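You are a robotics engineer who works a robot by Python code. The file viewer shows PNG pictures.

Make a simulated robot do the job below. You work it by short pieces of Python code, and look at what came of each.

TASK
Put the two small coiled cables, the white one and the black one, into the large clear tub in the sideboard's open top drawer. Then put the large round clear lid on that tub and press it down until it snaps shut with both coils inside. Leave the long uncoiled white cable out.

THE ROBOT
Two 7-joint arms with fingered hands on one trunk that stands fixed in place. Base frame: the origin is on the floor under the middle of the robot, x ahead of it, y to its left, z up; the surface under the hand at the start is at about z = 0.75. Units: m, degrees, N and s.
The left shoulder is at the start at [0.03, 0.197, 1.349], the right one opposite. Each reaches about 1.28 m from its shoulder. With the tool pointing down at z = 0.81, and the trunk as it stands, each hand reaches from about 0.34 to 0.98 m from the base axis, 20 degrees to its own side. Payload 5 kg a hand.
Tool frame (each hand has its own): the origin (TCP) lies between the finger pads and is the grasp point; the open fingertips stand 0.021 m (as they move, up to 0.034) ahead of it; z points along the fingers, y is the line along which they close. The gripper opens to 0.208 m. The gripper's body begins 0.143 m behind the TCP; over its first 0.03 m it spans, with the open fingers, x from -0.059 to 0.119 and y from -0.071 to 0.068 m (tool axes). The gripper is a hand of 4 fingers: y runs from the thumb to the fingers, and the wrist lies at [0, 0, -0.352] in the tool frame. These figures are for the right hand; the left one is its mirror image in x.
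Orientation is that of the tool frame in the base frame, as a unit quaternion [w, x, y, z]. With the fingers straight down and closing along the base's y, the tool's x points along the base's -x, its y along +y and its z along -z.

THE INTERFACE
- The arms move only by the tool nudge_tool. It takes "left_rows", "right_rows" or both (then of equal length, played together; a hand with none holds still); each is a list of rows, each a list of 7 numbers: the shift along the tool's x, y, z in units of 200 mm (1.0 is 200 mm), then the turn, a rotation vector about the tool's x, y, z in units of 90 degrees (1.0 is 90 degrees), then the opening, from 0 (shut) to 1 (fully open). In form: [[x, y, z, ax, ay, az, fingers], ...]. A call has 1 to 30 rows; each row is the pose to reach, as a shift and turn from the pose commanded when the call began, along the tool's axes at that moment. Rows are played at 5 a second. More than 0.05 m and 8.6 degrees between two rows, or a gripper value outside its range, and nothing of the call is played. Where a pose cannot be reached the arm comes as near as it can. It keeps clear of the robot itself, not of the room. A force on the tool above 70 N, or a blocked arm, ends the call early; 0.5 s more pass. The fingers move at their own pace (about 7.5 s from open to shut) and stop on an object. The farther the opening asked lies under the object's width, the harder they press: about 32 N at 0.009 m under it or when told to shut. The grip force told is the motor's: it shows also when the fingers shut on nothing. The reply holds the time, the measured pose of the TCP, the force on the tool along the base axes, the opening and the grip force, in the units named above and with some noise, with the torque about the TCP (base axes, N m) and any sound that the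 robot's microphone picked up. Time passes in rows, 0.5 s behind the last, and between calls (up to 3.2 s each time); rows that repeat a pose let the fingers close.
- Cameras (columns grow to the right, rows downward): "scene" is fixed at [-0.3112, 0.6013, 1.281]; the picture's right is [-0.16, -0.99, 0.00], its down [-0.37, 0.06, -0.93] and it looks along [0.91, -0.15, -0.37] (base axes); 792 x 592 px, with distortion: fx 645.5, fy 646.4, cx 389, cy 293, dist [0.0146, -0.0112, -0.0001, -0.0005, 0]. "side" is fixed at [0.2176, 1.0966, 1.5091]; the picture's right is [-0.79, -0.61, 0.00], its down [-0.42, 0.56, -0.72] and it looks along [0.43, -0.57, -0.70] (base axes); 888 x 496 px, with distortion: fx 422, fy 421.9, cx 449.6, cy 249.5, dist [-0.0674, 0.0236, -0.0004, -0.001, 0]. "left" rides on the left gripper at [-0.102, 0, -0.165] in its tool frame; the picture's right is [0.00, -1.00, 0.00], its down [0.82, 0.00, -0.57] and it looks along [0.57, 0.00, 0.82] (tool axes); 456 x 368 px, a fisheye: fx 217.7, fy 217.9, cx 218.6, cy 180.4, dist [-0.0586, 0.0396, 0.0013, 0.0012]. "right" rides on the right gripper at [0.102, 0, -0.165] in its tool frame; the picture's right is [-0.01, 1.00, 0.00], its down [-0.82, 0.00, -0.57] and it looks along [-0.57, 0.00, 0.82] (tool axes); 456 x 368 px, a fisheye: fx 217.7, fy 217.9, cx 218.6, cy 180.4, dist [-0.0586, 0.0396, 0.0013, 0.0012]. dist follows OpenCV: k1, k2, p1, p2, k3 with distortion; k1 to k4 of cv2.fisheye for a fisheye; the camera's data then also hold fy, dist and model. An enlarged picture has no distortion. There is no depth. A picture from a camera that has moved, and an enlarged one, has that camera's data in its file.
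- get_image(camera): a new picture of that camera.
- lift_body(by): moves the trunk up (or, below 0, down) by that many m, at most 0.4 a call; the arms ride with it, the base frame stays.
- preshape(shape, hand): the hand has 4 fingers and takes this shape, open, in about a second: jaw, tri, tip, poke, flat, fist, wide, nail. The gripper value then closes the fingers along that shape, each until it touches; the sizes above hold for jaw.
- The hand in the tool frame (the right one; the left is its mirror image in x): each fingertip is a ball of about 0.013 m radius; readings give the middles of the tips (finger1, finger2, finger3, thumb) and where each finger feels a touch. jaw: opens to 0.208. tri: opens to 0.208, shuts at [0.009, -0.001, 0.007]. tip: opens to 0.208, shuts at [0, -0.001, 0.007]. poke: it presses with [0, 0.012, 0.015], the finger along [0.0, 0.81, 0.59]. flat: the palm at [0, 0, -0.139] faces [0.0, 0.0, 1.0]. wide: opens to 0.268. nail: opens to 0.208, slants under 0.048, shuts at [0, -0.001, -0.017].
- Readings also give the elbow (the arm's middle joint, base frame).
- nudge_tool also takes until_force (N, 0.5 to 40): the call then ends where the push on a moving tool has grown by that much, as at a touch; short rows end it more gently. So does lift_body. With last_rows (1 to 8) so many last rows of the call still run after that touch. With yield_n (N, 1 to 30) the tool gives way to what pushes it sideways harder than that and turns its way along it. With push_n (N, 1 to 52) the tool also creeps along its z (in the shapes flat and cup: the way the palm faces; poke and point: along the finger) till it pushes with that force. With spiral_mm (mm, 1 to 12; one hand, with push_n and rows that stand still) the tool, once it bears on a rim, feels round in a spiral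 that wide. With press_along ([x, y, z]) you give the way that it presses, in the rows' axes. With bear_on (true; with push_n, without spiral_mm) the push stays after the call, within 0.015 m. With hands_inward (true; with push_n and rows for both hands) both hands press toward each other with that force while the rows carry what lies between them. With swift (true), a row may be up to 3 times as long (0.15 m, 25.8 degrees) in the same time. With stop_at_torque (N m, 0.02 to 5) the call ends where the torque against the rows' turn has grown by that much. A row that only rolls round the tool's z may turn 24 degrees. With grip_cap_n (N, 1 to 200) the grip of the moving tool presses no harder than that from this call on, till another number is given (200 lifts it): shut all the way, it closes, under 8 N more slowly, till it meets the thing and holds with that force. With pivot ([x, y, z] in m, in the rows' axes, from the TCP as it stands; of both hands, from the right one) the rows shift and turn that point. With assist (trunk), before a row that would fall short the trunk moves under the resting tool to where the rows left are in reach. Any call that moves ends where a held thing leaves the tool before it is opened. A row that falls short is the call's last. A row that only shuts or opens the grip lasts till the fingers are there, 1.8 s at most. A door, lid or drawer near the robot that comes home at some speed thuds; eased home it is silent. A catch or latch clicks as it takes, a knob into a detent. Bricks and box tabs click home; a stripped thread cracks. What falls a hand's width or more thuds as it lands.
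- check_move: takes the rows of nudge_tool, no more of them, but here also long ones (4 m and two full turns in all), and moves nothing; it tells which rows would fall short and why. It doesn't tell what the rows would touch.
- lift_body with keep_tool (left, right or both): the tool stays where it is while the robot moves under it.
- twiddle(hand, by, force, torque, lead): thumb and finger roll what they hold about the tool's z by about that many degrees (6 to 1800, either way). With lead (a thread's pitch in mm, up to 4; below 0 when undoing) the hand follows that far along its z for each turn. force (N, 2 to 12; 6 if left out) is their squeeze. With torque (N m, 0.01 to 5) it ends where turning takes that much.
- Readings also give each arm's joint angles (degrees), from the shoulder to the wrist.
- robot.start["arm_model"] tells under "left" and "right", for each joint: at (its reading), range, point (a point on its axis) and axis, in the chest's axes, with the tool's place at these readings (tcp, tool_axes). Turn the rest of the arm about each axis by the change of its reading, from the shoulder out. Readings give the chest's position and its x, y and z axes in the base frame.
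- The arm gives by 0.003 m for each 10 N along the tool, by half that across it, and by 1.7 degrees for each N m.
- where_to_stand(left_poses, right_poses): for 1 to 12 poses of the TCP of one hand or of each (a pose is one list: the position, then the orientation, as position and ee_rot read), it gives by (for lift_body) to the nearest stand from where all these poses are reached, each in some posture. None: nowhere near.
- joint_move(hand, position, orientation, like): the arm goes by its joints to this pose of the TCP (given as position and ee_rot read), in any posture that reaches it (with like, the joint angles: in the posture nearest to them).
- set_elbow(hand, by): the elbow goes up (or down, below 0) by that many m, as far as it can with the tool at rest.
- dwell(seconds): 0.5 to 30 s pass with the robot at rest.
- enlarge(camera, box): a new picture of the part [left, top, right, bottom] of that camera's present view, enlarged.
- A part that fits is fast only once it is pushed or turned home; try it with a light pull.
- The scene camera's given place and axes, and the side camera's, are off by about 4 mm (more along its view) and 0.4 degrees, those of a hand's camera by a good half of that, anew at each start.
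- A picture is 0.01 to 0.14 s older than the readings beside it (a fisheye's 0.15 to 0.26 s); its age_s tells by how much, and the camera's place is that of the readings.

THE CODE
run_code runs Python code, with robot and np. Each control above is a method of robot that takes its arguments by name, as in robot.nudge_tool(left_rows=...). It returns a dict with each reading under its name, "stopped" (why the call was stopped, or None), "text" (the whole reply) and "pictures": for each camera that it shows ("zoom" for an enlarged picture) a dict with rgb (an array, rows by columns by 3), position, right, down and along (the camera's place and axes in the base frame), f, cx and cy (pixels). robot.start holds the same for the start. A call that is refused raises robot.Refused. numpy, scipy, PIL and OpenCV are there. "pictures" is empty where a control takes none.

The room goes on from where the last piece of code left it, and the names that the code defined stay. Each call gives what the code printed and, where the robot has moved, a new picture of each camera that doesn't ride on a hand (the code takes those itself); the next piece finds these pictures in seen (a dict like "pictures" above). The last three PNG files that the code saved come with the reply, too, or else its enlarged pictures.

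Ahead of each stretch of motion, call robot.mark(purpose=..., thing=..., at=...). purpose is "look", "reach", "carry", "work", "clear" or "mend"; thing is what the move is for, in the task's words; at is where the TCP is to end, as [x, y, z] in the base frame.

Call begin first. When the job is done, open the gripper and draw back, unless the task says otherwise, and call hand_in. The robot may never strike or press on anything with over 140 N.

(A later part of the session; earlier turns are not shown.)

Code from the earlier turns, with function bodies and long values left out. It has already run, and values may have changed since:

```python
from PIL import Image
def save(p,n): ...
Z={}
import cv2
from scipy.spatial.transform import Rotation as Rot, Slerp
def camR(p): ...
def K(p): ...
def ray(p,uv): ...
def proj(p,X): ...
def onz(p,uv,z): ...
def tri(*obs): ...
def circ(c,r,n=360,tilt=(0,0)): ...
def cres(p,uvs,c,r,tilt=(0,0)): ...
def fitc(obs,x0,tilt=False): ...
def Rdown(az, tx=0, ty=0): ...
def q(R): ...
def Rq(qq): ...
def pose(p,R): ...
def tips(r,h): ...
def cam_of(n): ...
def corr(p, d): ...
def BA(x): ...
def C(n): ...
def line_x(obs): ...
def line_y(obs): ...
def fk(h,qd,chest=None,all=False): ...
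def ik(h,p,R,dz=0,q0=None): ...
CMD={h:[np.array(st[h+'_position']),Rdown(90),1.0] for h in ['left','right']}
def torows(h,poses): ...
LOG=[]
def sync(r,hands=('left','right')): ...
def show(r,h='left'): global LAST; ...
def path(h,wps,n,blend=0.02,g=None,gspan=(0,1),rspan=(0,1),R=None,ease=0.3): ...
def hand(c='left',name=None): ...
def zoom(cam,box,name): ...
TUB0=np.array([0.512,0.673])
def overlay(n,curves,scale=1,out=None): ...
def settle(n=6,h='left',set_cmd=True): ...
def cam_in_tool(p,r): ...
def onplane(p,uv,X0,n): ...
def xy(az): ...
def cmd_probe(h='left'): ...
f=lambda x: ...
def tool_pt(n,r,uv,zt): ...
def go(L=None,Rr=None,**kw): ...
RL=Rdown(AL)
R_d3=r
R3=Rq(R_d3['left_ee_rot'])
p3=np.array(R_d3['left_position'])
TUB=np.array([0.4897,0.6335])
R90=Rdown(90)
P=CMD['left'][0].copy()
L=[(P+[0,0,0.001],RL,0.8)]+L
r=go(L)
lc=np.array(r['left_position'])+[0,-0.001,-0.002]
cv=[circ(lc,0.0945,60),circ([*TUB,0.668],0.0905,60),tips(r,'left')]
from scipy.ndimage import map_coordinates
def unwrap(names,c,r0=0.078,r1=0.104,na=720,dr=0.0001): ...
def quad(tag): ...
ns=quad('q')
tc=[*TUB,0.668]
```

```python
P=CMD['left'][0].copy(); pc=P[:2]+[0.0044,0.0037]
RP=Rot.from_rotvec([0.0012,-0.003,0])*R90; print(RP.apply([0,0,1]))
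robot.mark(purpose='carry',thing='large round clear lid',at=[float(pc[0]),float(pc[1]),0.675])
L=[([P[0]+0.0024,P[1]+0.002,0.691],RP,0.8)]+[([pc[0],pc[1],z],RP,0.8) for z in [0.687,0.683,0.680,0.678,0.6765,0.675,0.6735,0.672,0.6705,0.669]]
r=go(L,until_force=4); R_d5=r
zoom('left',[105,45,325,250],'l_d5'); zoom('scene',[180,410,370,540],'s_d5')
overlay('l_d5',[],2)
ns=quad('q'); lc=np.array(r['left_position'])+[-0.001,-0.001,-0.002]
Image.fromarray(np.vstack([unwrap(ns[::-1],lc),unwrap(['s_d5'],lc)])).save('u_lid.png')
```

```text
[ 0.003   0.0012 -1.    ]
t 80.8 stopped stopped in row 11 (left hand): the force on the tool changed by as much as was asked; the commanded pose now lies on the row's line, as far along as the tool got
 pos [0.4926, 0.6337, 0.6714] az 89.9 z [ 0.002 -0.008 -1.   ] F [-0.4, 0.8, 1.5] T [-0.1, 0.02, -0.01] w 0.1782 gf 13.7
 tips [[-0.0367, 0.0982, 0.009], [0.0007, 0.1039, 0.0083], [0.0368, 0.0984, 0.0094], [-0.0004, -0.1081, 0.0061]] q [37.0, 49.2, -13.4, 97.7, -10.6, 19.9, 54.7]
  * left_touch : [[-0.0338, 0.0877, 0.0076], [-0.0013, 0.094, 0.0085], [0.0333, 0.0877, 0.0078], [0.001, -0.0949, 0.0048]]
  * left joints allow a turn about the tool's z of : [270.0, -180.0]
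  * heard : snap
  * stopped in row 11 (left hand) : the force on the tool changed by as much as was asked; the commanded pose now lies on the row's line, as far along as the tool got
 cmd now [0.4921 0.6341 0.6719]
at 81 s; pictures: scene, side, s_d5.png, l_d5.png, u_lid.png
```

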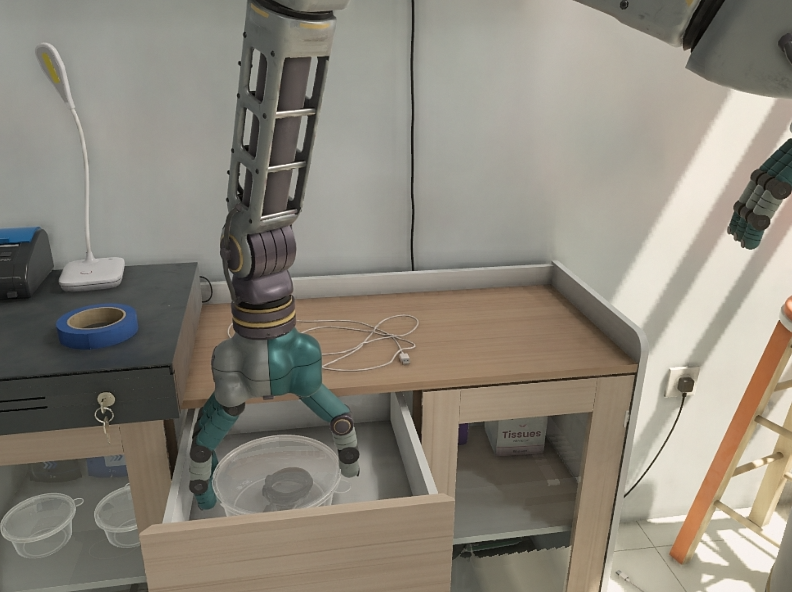

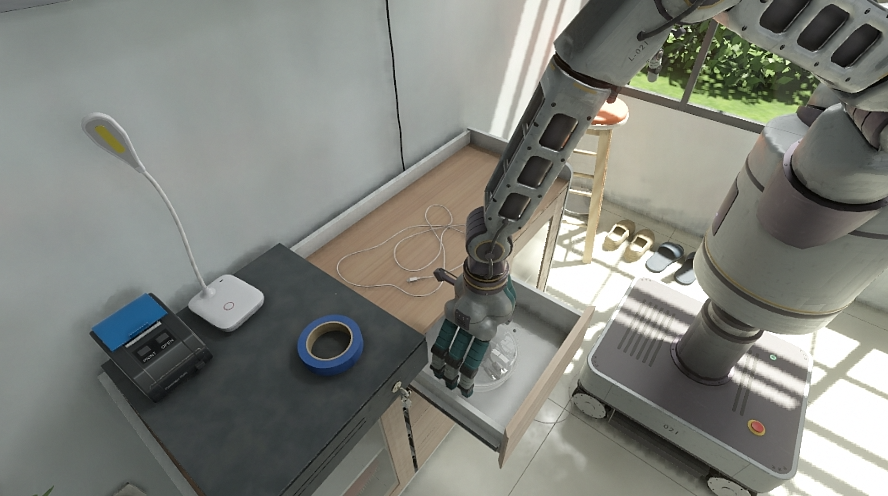

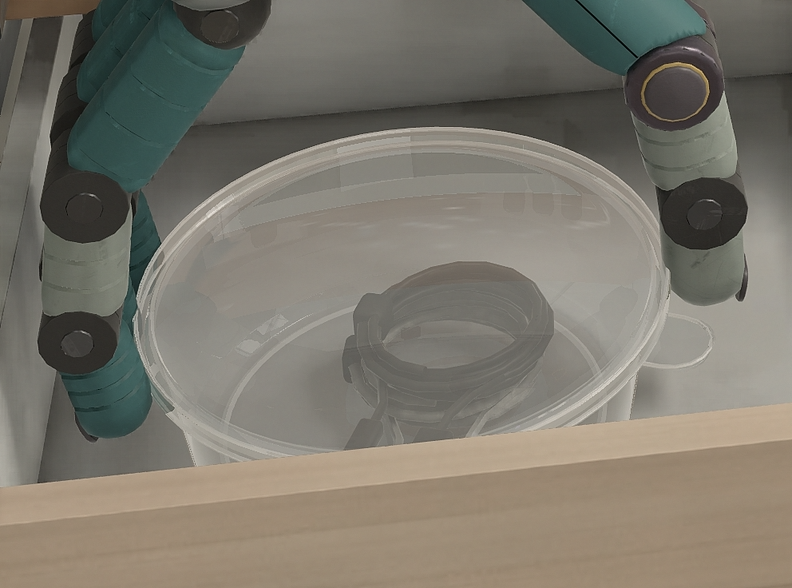

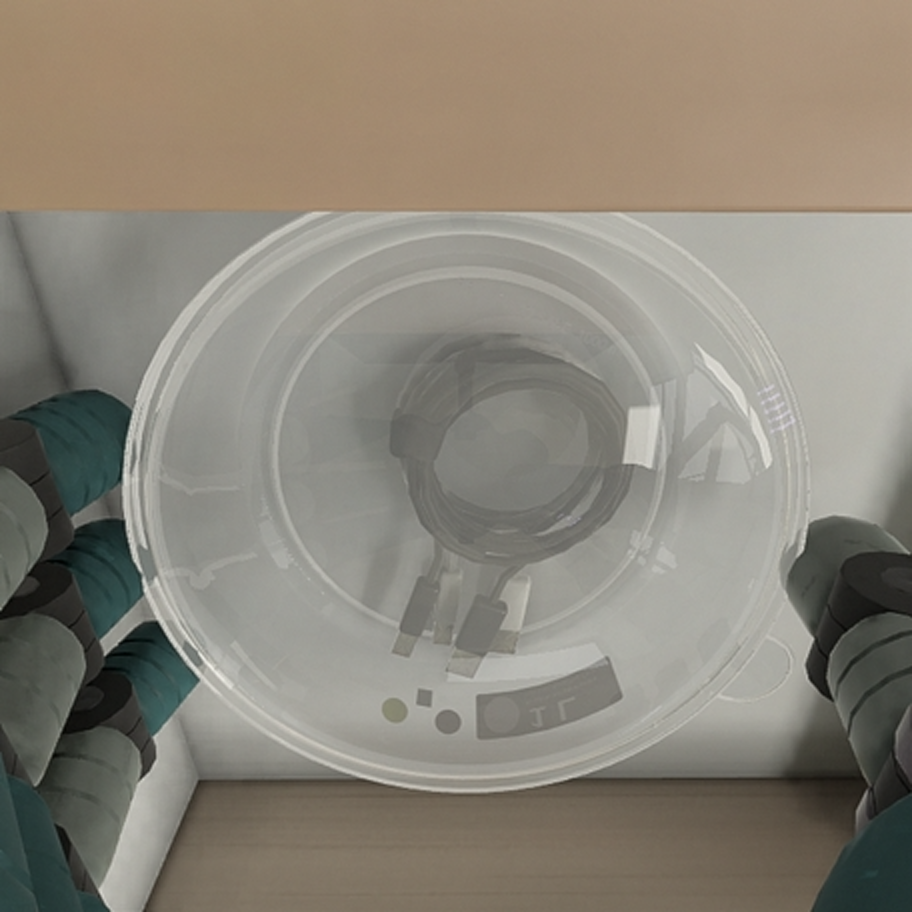

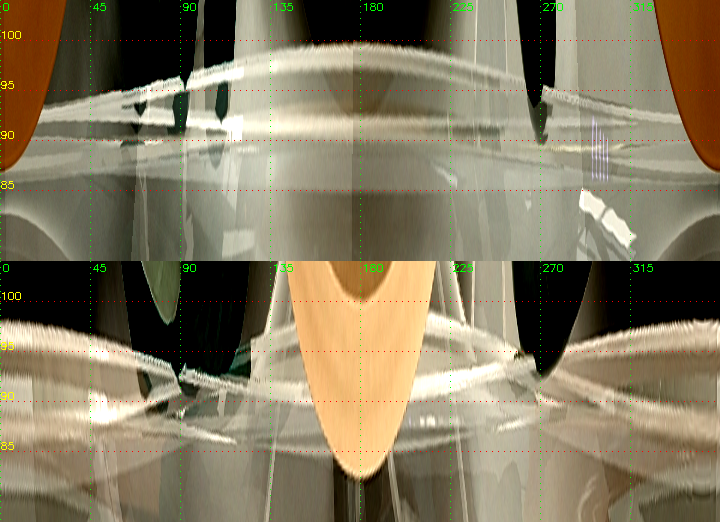

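```python
P=CMD['left'][0].copy(); Rc=CMD['left'][1]
robot.mark(purpose='work',thing='large round clear lid',at=[float(P[0]),float(P[1]),0.668])
r=go([(P,Rc,0.8)]*7,grip_cap_n=24,push_n=18); R_d6=r
zoom('left',[105,45,325,250],'l_d6'); zoom('scene',[180,410,370,540],'s_d6')
overlay('l_d6',[],2)
ns=quad('q')
Image.fromarray(np.vstack([unwrap(ns[::-1],lc),unwrap(['s_d6'],lc)])).save('u_lid.png')
```

```text
t 82.3 stopped None
 pos [0.4926, 0.634, 0.6697] az 89.9 z [ 0.004 -0.008 -1.   ] F [-2.8, 1.7, 17.2] T [-0.34, 0.04, -0.01] w 0.1755 gf 23.7
 tips [[-0.0371, 0.0961, 0.0088], [0.0003, 0.1026, 0.0079], [0.0374, 0.0966, 0.0094], [-0.0004, -0.1081, 0.0061]] q [37.2, 49.6, -13.3, 97.4, -10.5, 19.8, 54.6]
  * left_mean force : [-1.23, 1.33, 13.75]
  * left_touch : [[-0.0334, 0.0884, 0.0063], [0.0004, 0.0934, 0.0063], [0.0328, 0.0872, 0.0054], [0.001, -0.0945, 0.004]]
  * right_mean force : [0.03, 0.03, -0.09]
  * left joints allow a turn about the tool's z of : [270.0, -180.0]
 cmd now [0.492  0.6342 0.6627]
at 82 s; pictures: scene, side, s_d6.png, l_d6.png, u_lid.png
```

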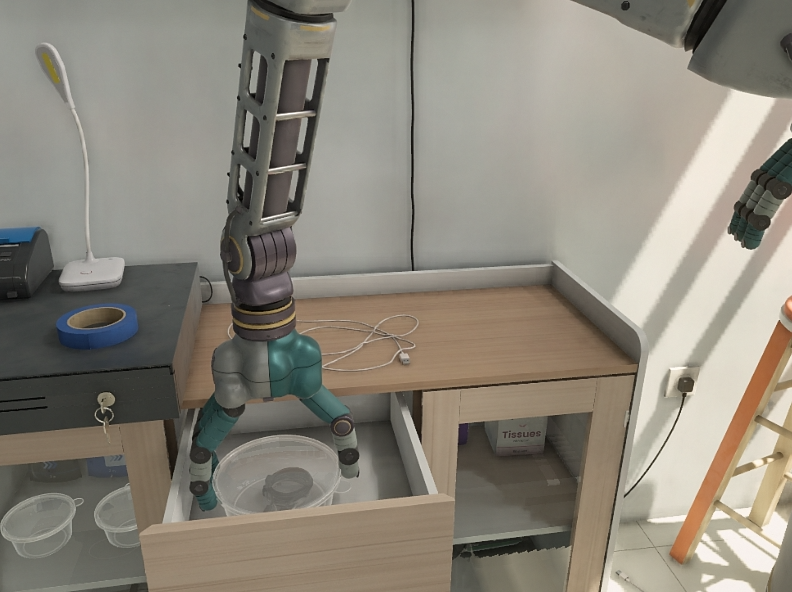

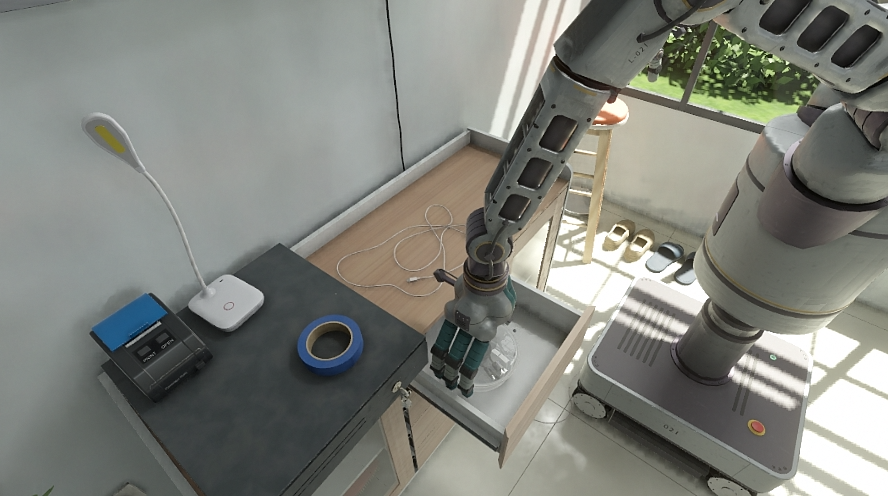

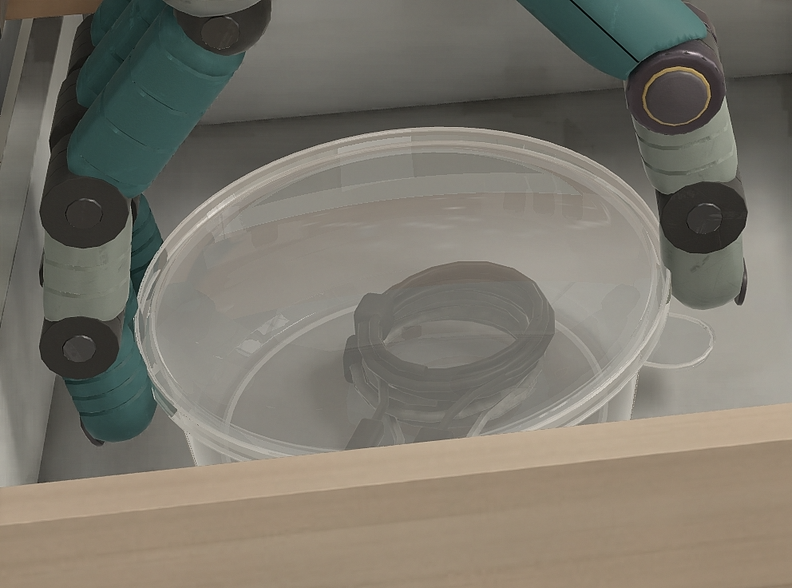

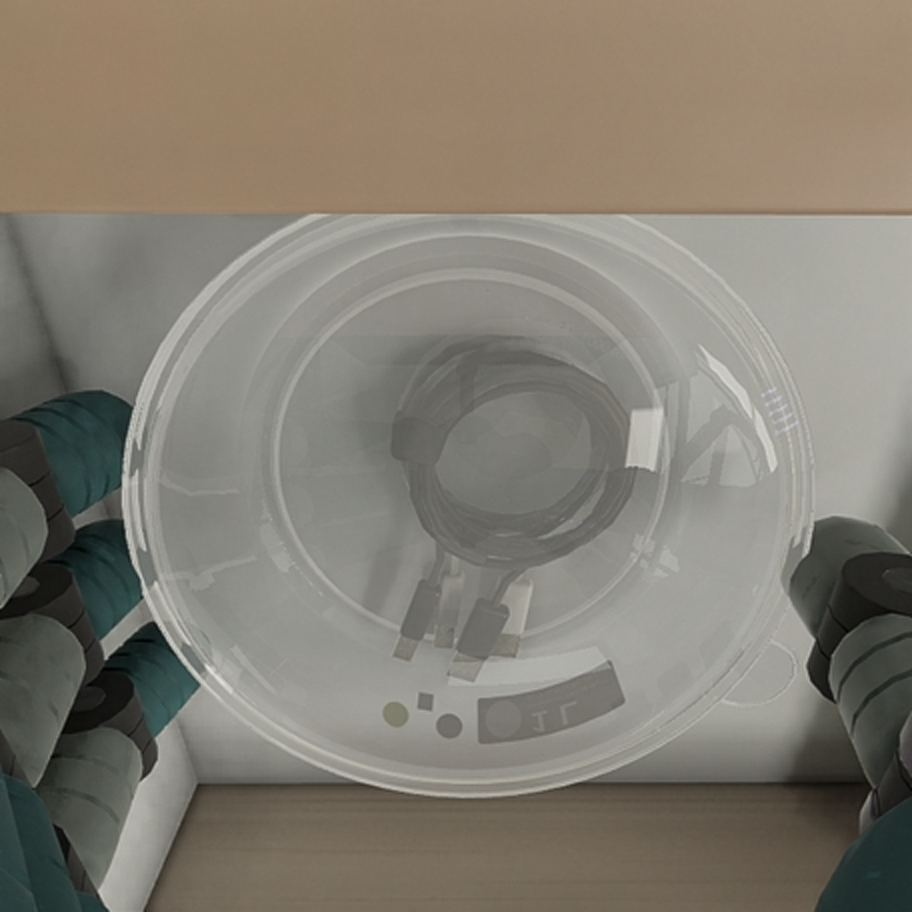

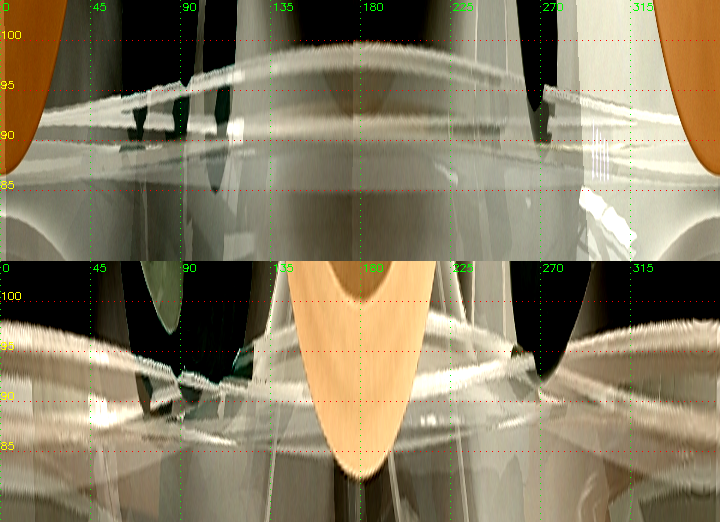

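```python
P=CMD['left'][0].copy()
robot.mark(purpose='work',thing='large round clear lid',at=[float(P[0]),float(P[1]),0.680])
r=go([([P[0],P[1],z],Rc,0.8) for z in [0.667,0.671,0.675,0.678,0.680]]); R_d7=r
zoom('left',[105,45,325,250],'l_d7'); zoom('scene',[180,410,370,540],'s_d7'); zoom('side',[430,310,530,400],'d_d7')
overlay('l_d7',[],2)
```

```text
t 84.4 stopped None
 pos [0.4939, 0.6342, 0.6821] az 89.9 z [ 0.004  0.002 -1.   ] F [0.2, 0.0, -0.4] T [-0.02, 0.0, -0.02] w 0.1755 gf 24.2
 tips [[-0.0366, 0.0984, 0.0092], [0.0003, 0.1026, 0.0079], [0.0374, 0.0966, 0.0094], [-0.0004, -0.1081, 0.0061]] q [36.0, 48.4, -14.2, 98.4, -10.5, 19.8, 55.0]
  * left_touch : [[-0.0343, 0.0884, 0.0066], [0.0003, 0.0929, 0.0075], [0.0324, 0.0872, 0.0076], [0.0017, -0.0961, 0.0048]]
  * left joints allow a turn about the tool's z of : [270.0, -180.0]
at 84 s; pictures: scene, side, s_d7.png, d_d7.png, l_d7.png
```

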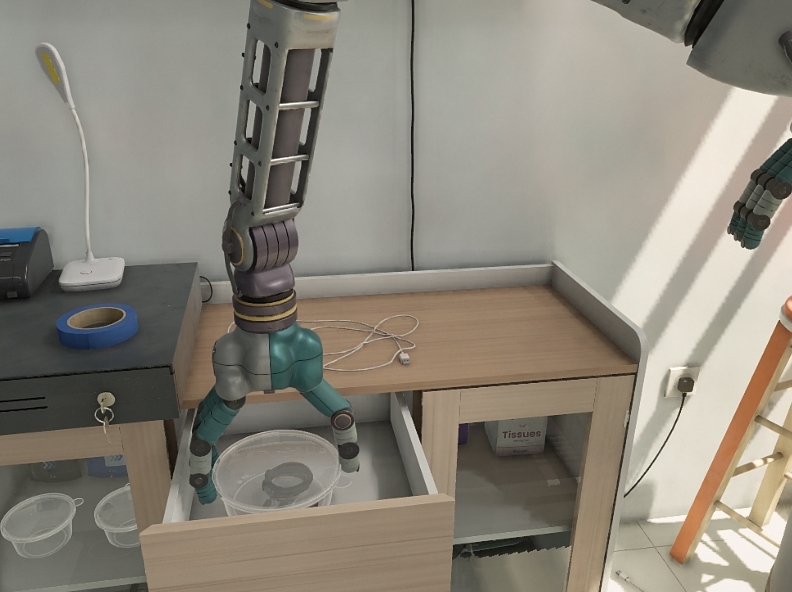

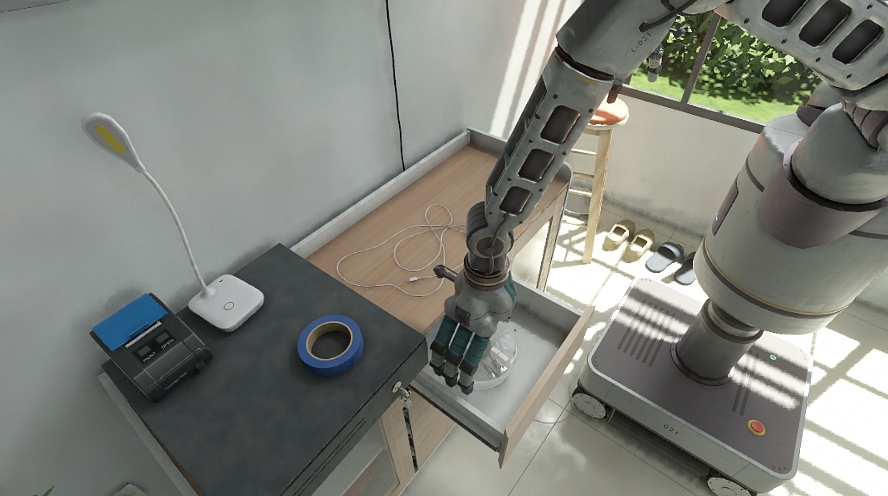

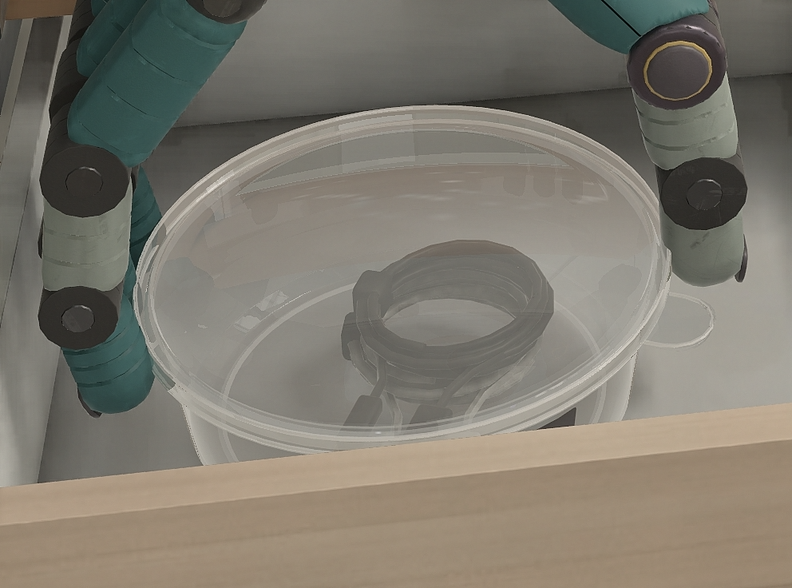

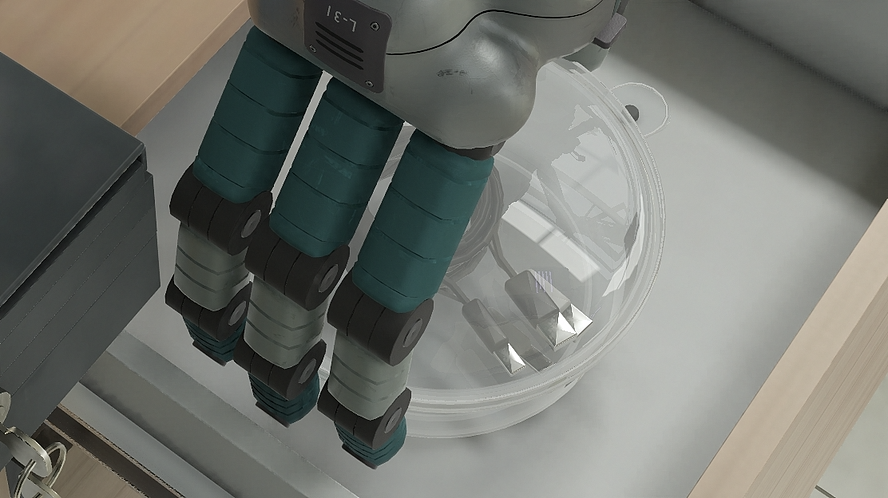

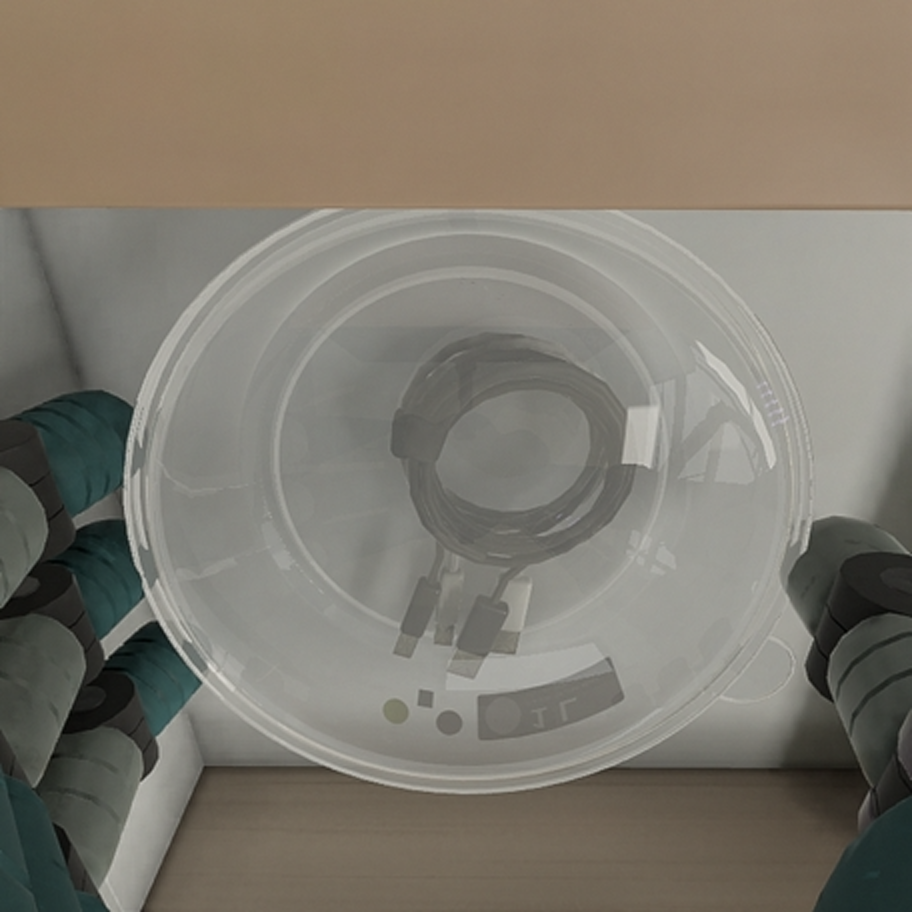

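```python
CMD['left'][1]=Rq(R_d7['left_ee_rot']); CMD['left'][0]=cmd_probe(); Rc=CMD['left'][1]; P=CMD['left'][0].copy(); print(P)
robot.mark(purpose='carry',thing='large clear tub',at=[float(P[0]+0.004),float(P[1]),0.671])
r=go([([P[0]+dx,P[1],z],Rc,0.8) for dx,z in [(0.0015,0.679),(0.003,0.676),(0.004,0.674),(0.004,0.6725),(0.004,0.6713),(0.004,0.6703)]],until_force=3)
P=CMD['left'][0].copy()
robot.mark(purpose='clear',thing='large round clear lid',at=[0.48,0.58,0.95])
r=go([(P+[0,-0.001,0],Rc,0.94)])
zoom('left',[105,45,325,250],'l_d8'); zoom('scene',[180,410,370,540],'s_d8'); overlay('l_d8',[],2)
```

```text
[0.4923 0.6339 0.6801]
t 86.5 stopped stopped in row 6 (left hand): the force on the tool changed by as much as was asked; the commanded pose now lies on the row's line, as far along as the tool got
 pos [0.4977, 0.6344, 0.6723] az 89.9 z [ 0.002 -0.002 -1.   ] F [-0.4, 0.6, -0.1] T [-0.09, 0.03, -0.03] w 0.1755 gf 23.9
 tips [[-0.0366, 0.0984, 0.0092], [0.0003, 0.1026, 0.0079], [0.0374, 0.0966, 0.0094], [-0.0004, -0.1081, 0.0061]] q [36.2, 49.6, -14.0, 97.3, -10.2, 19.9, 54.9]
  * left_touch : [[-0.034, 0.0881, 0.0071], [0.0005, 0.093, 0.0062], [0.033, 0.0873, 0.007], [0.001, -0.0964, 0.0049]]
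  * left joints allow a turn about the tool's z of : [270.0, -180.0]
  * stopped in row 6 (left hand) : the force on the tool changed by as much as was asked; the commanded pose now lies on the row's line, as far along as the tool got
 cmd now [0.4963 0.6339 0.6721]
t 87.1 stopped None
 pos [0.4971, 0.632, 0.6728] az 89.9 z [ 0.002 -0.    -1.   ] F [-0.3, 0.3, 0.0] T [-0.03, -0.02, -0.06] w 0.1773 gf 0.0
 tips [[-0.0376, 0.0992, 0.0089], [-0.0007, 0.1056, 0.0079], [0.0369, 0.0976, 0.0094], [0.0, -0.1101, 0.0045]] q [36.1, 49.5, -14.1, 97.5, -10.2, 19.7, 55.0]
  * left_touch : [[-0.0332, 0.0884, 0.0078], [-0.0007, 0.0928, 0.0082], [0.033, 0.0865, 0.0082], [0.0014, -0.0961, 0.0043]]
  * left joints allow a turn about the tool's z of : [270.0, -180.0]
at 87 s; pictures: scene, side, s_d8.png, l_d8.png
```

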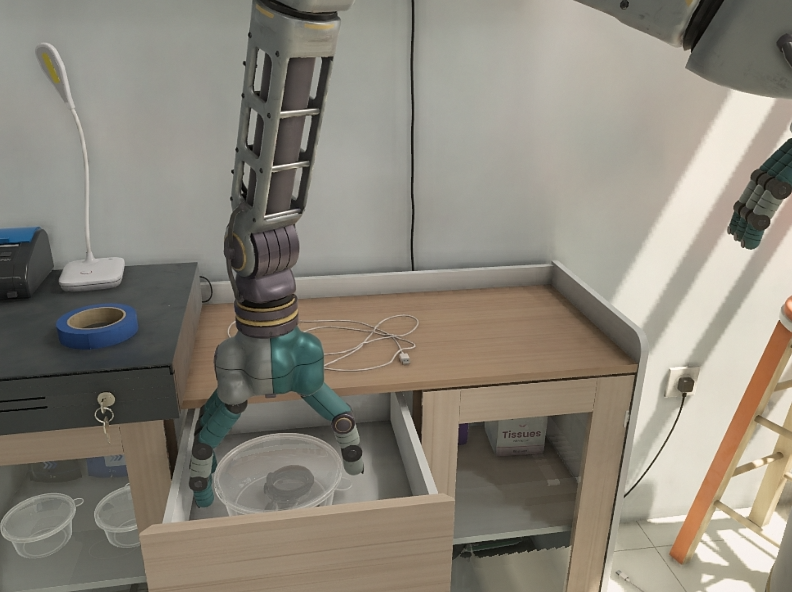

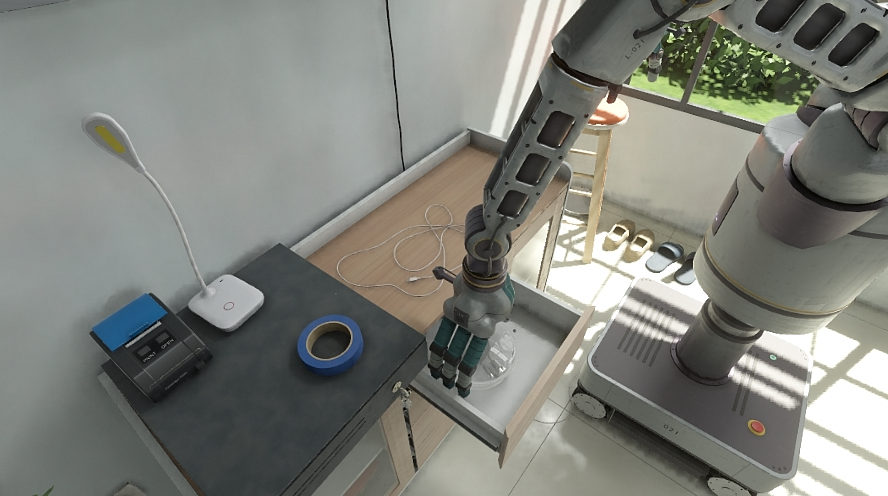

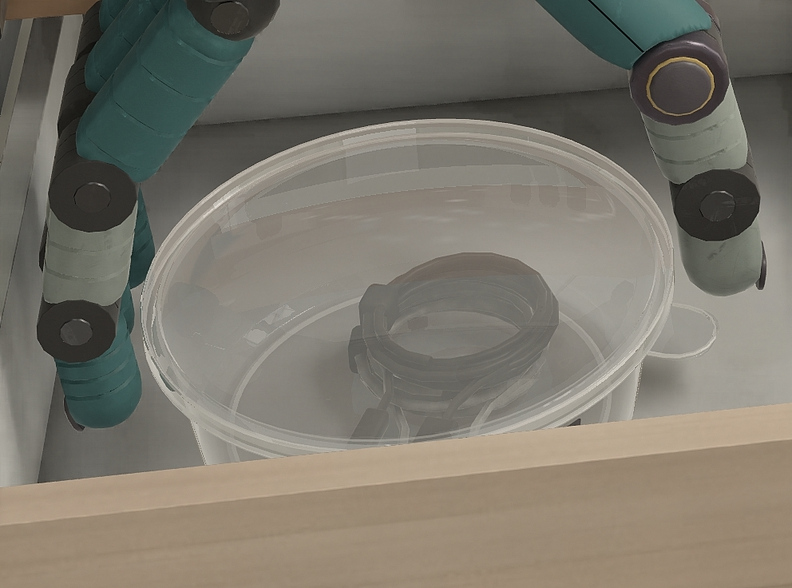

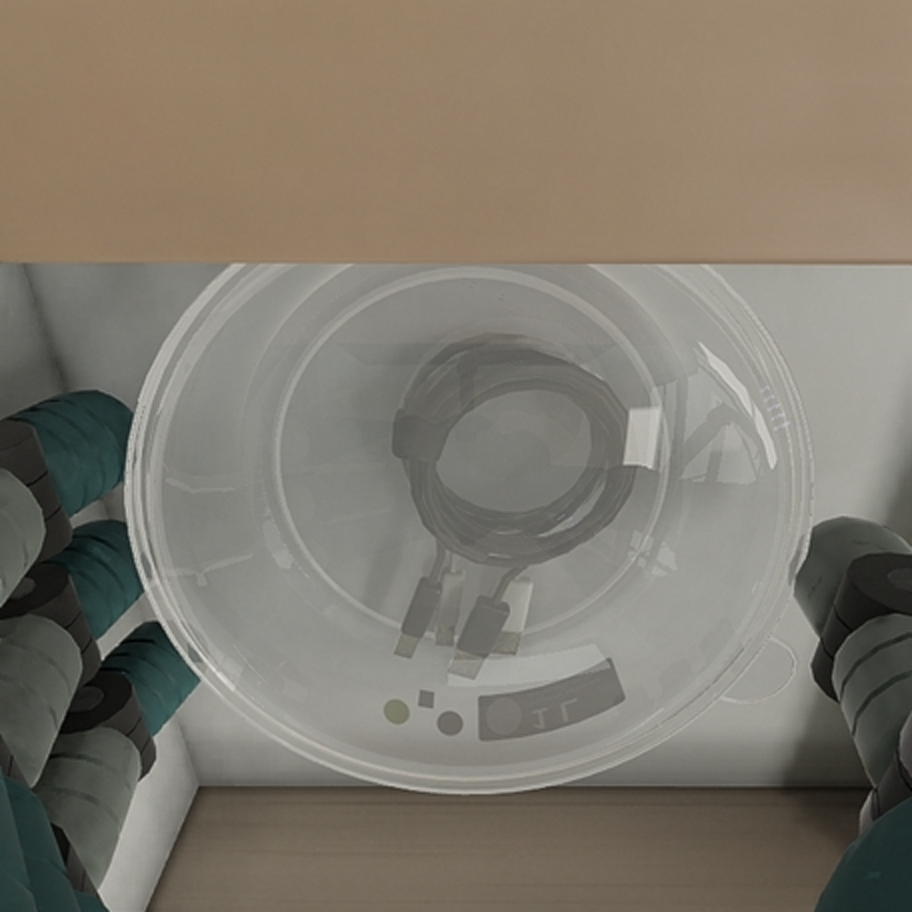

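```python
P=CMD['left'][0].copy()
L=[(P,Rc,0.94)]+path('left',[[P[0],P[1],0.715],[0.48,0.61,0.79],[0.48,0.58,0.95]],15,blend=0.012,g=1.0,gspan=(0.5,0.8),ease=0.4)
r=go(L)
zoom('left',[140,70,280,190],'l_e'); zoom('scene',[190,415,370,535],'s_e'); zoom('side',[430,305,530,400],'d_e')
overlay('l_e',[],2)
```

```text
t 91.1 stopped None
 pos [0.4793, 0.5805, 0.9507] az 89.9 z [ 0.004  0.002 -1.   ] F [0.2, 0.3, 0.8] T [-0.02, -0.02, 0.01] w 0.2071 gf 0.0
 tips [[-0.0372, 0.1166, 0.0077], [-0.0004, 0.1178, 0.0082], [0.0364, 0.1174, 0.0079], [0.0004, -0.1196, 0.0057]] q [20.5, 19.8, -20.2, 111.6, -14.4, 37.4, 61.6]
  * left joints allow a turn about the tool's z of : [260.0, -170.0]
at 91 s; pictures: scene, side, s_e.png, d_e.png, l_e.png
```

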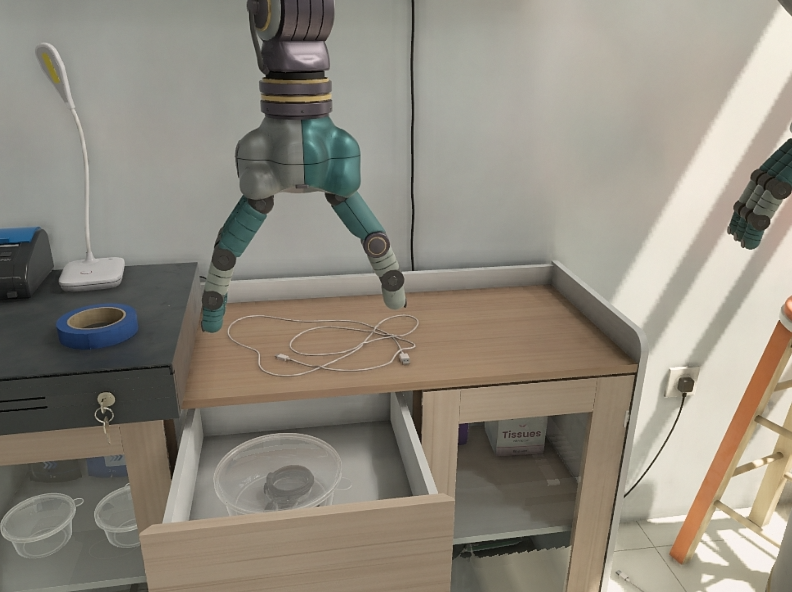

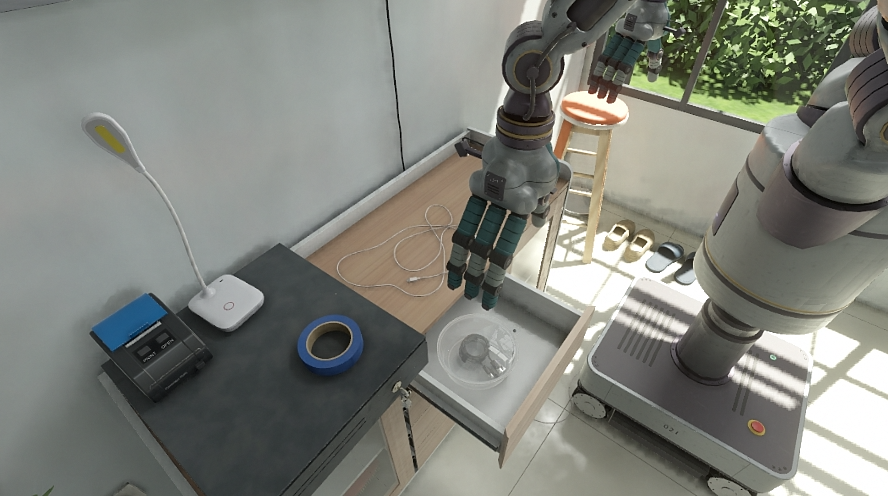

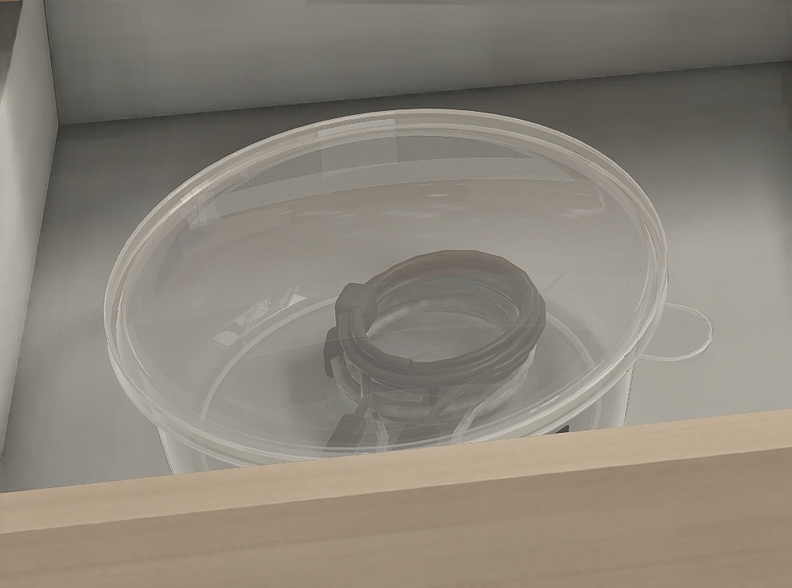

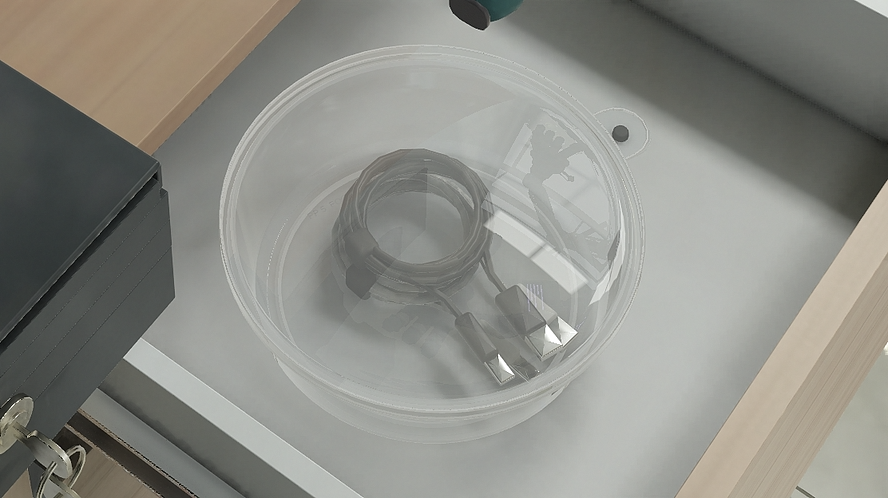

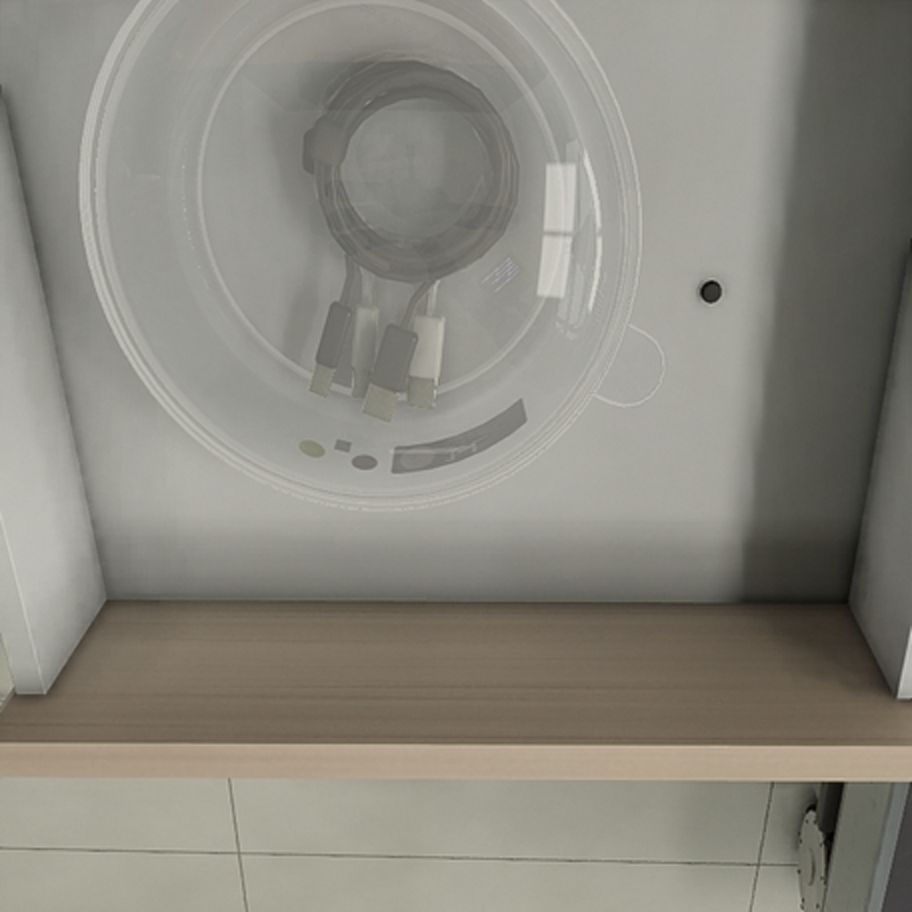

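```python
x,e=fitc([(C('s_e'),[(104,315),(130,238),(200,172),(300,126),(420,108),(530,124),(620,172),(666,255)]),
(C('d_e'),[(220,215),(245,135),(320,68),(420,45),(520,65),(600,125),(646,230)]),
(C('l_e'),np.array([(80,175),(100,70),(100,310),(200,445),(390,511),(540,455),(620,340),(642,225),(615,85)])/2-.25)],[0.495,0.632,0.672,0.094],True)
print(x,e,'tilt deg',np.degrees(x[4:]),'shift',np.linalg.norm(x[:2]-TUB0))
print([ (r['time'],r['heard']) for r in LOG if 'heard' in r])
```

```text
[0.4954 0.6302 0.673  0.0941 0.0091 0.0068] 0.0006805810930193005 tilt deg [0.5195 0.3888] shift 0.04587430635002746
[(80.8, 'snap')]
at 91 s; pictures: none, as the robot has not moved
```

Request:
hand_in()

```text
Handed in.
```

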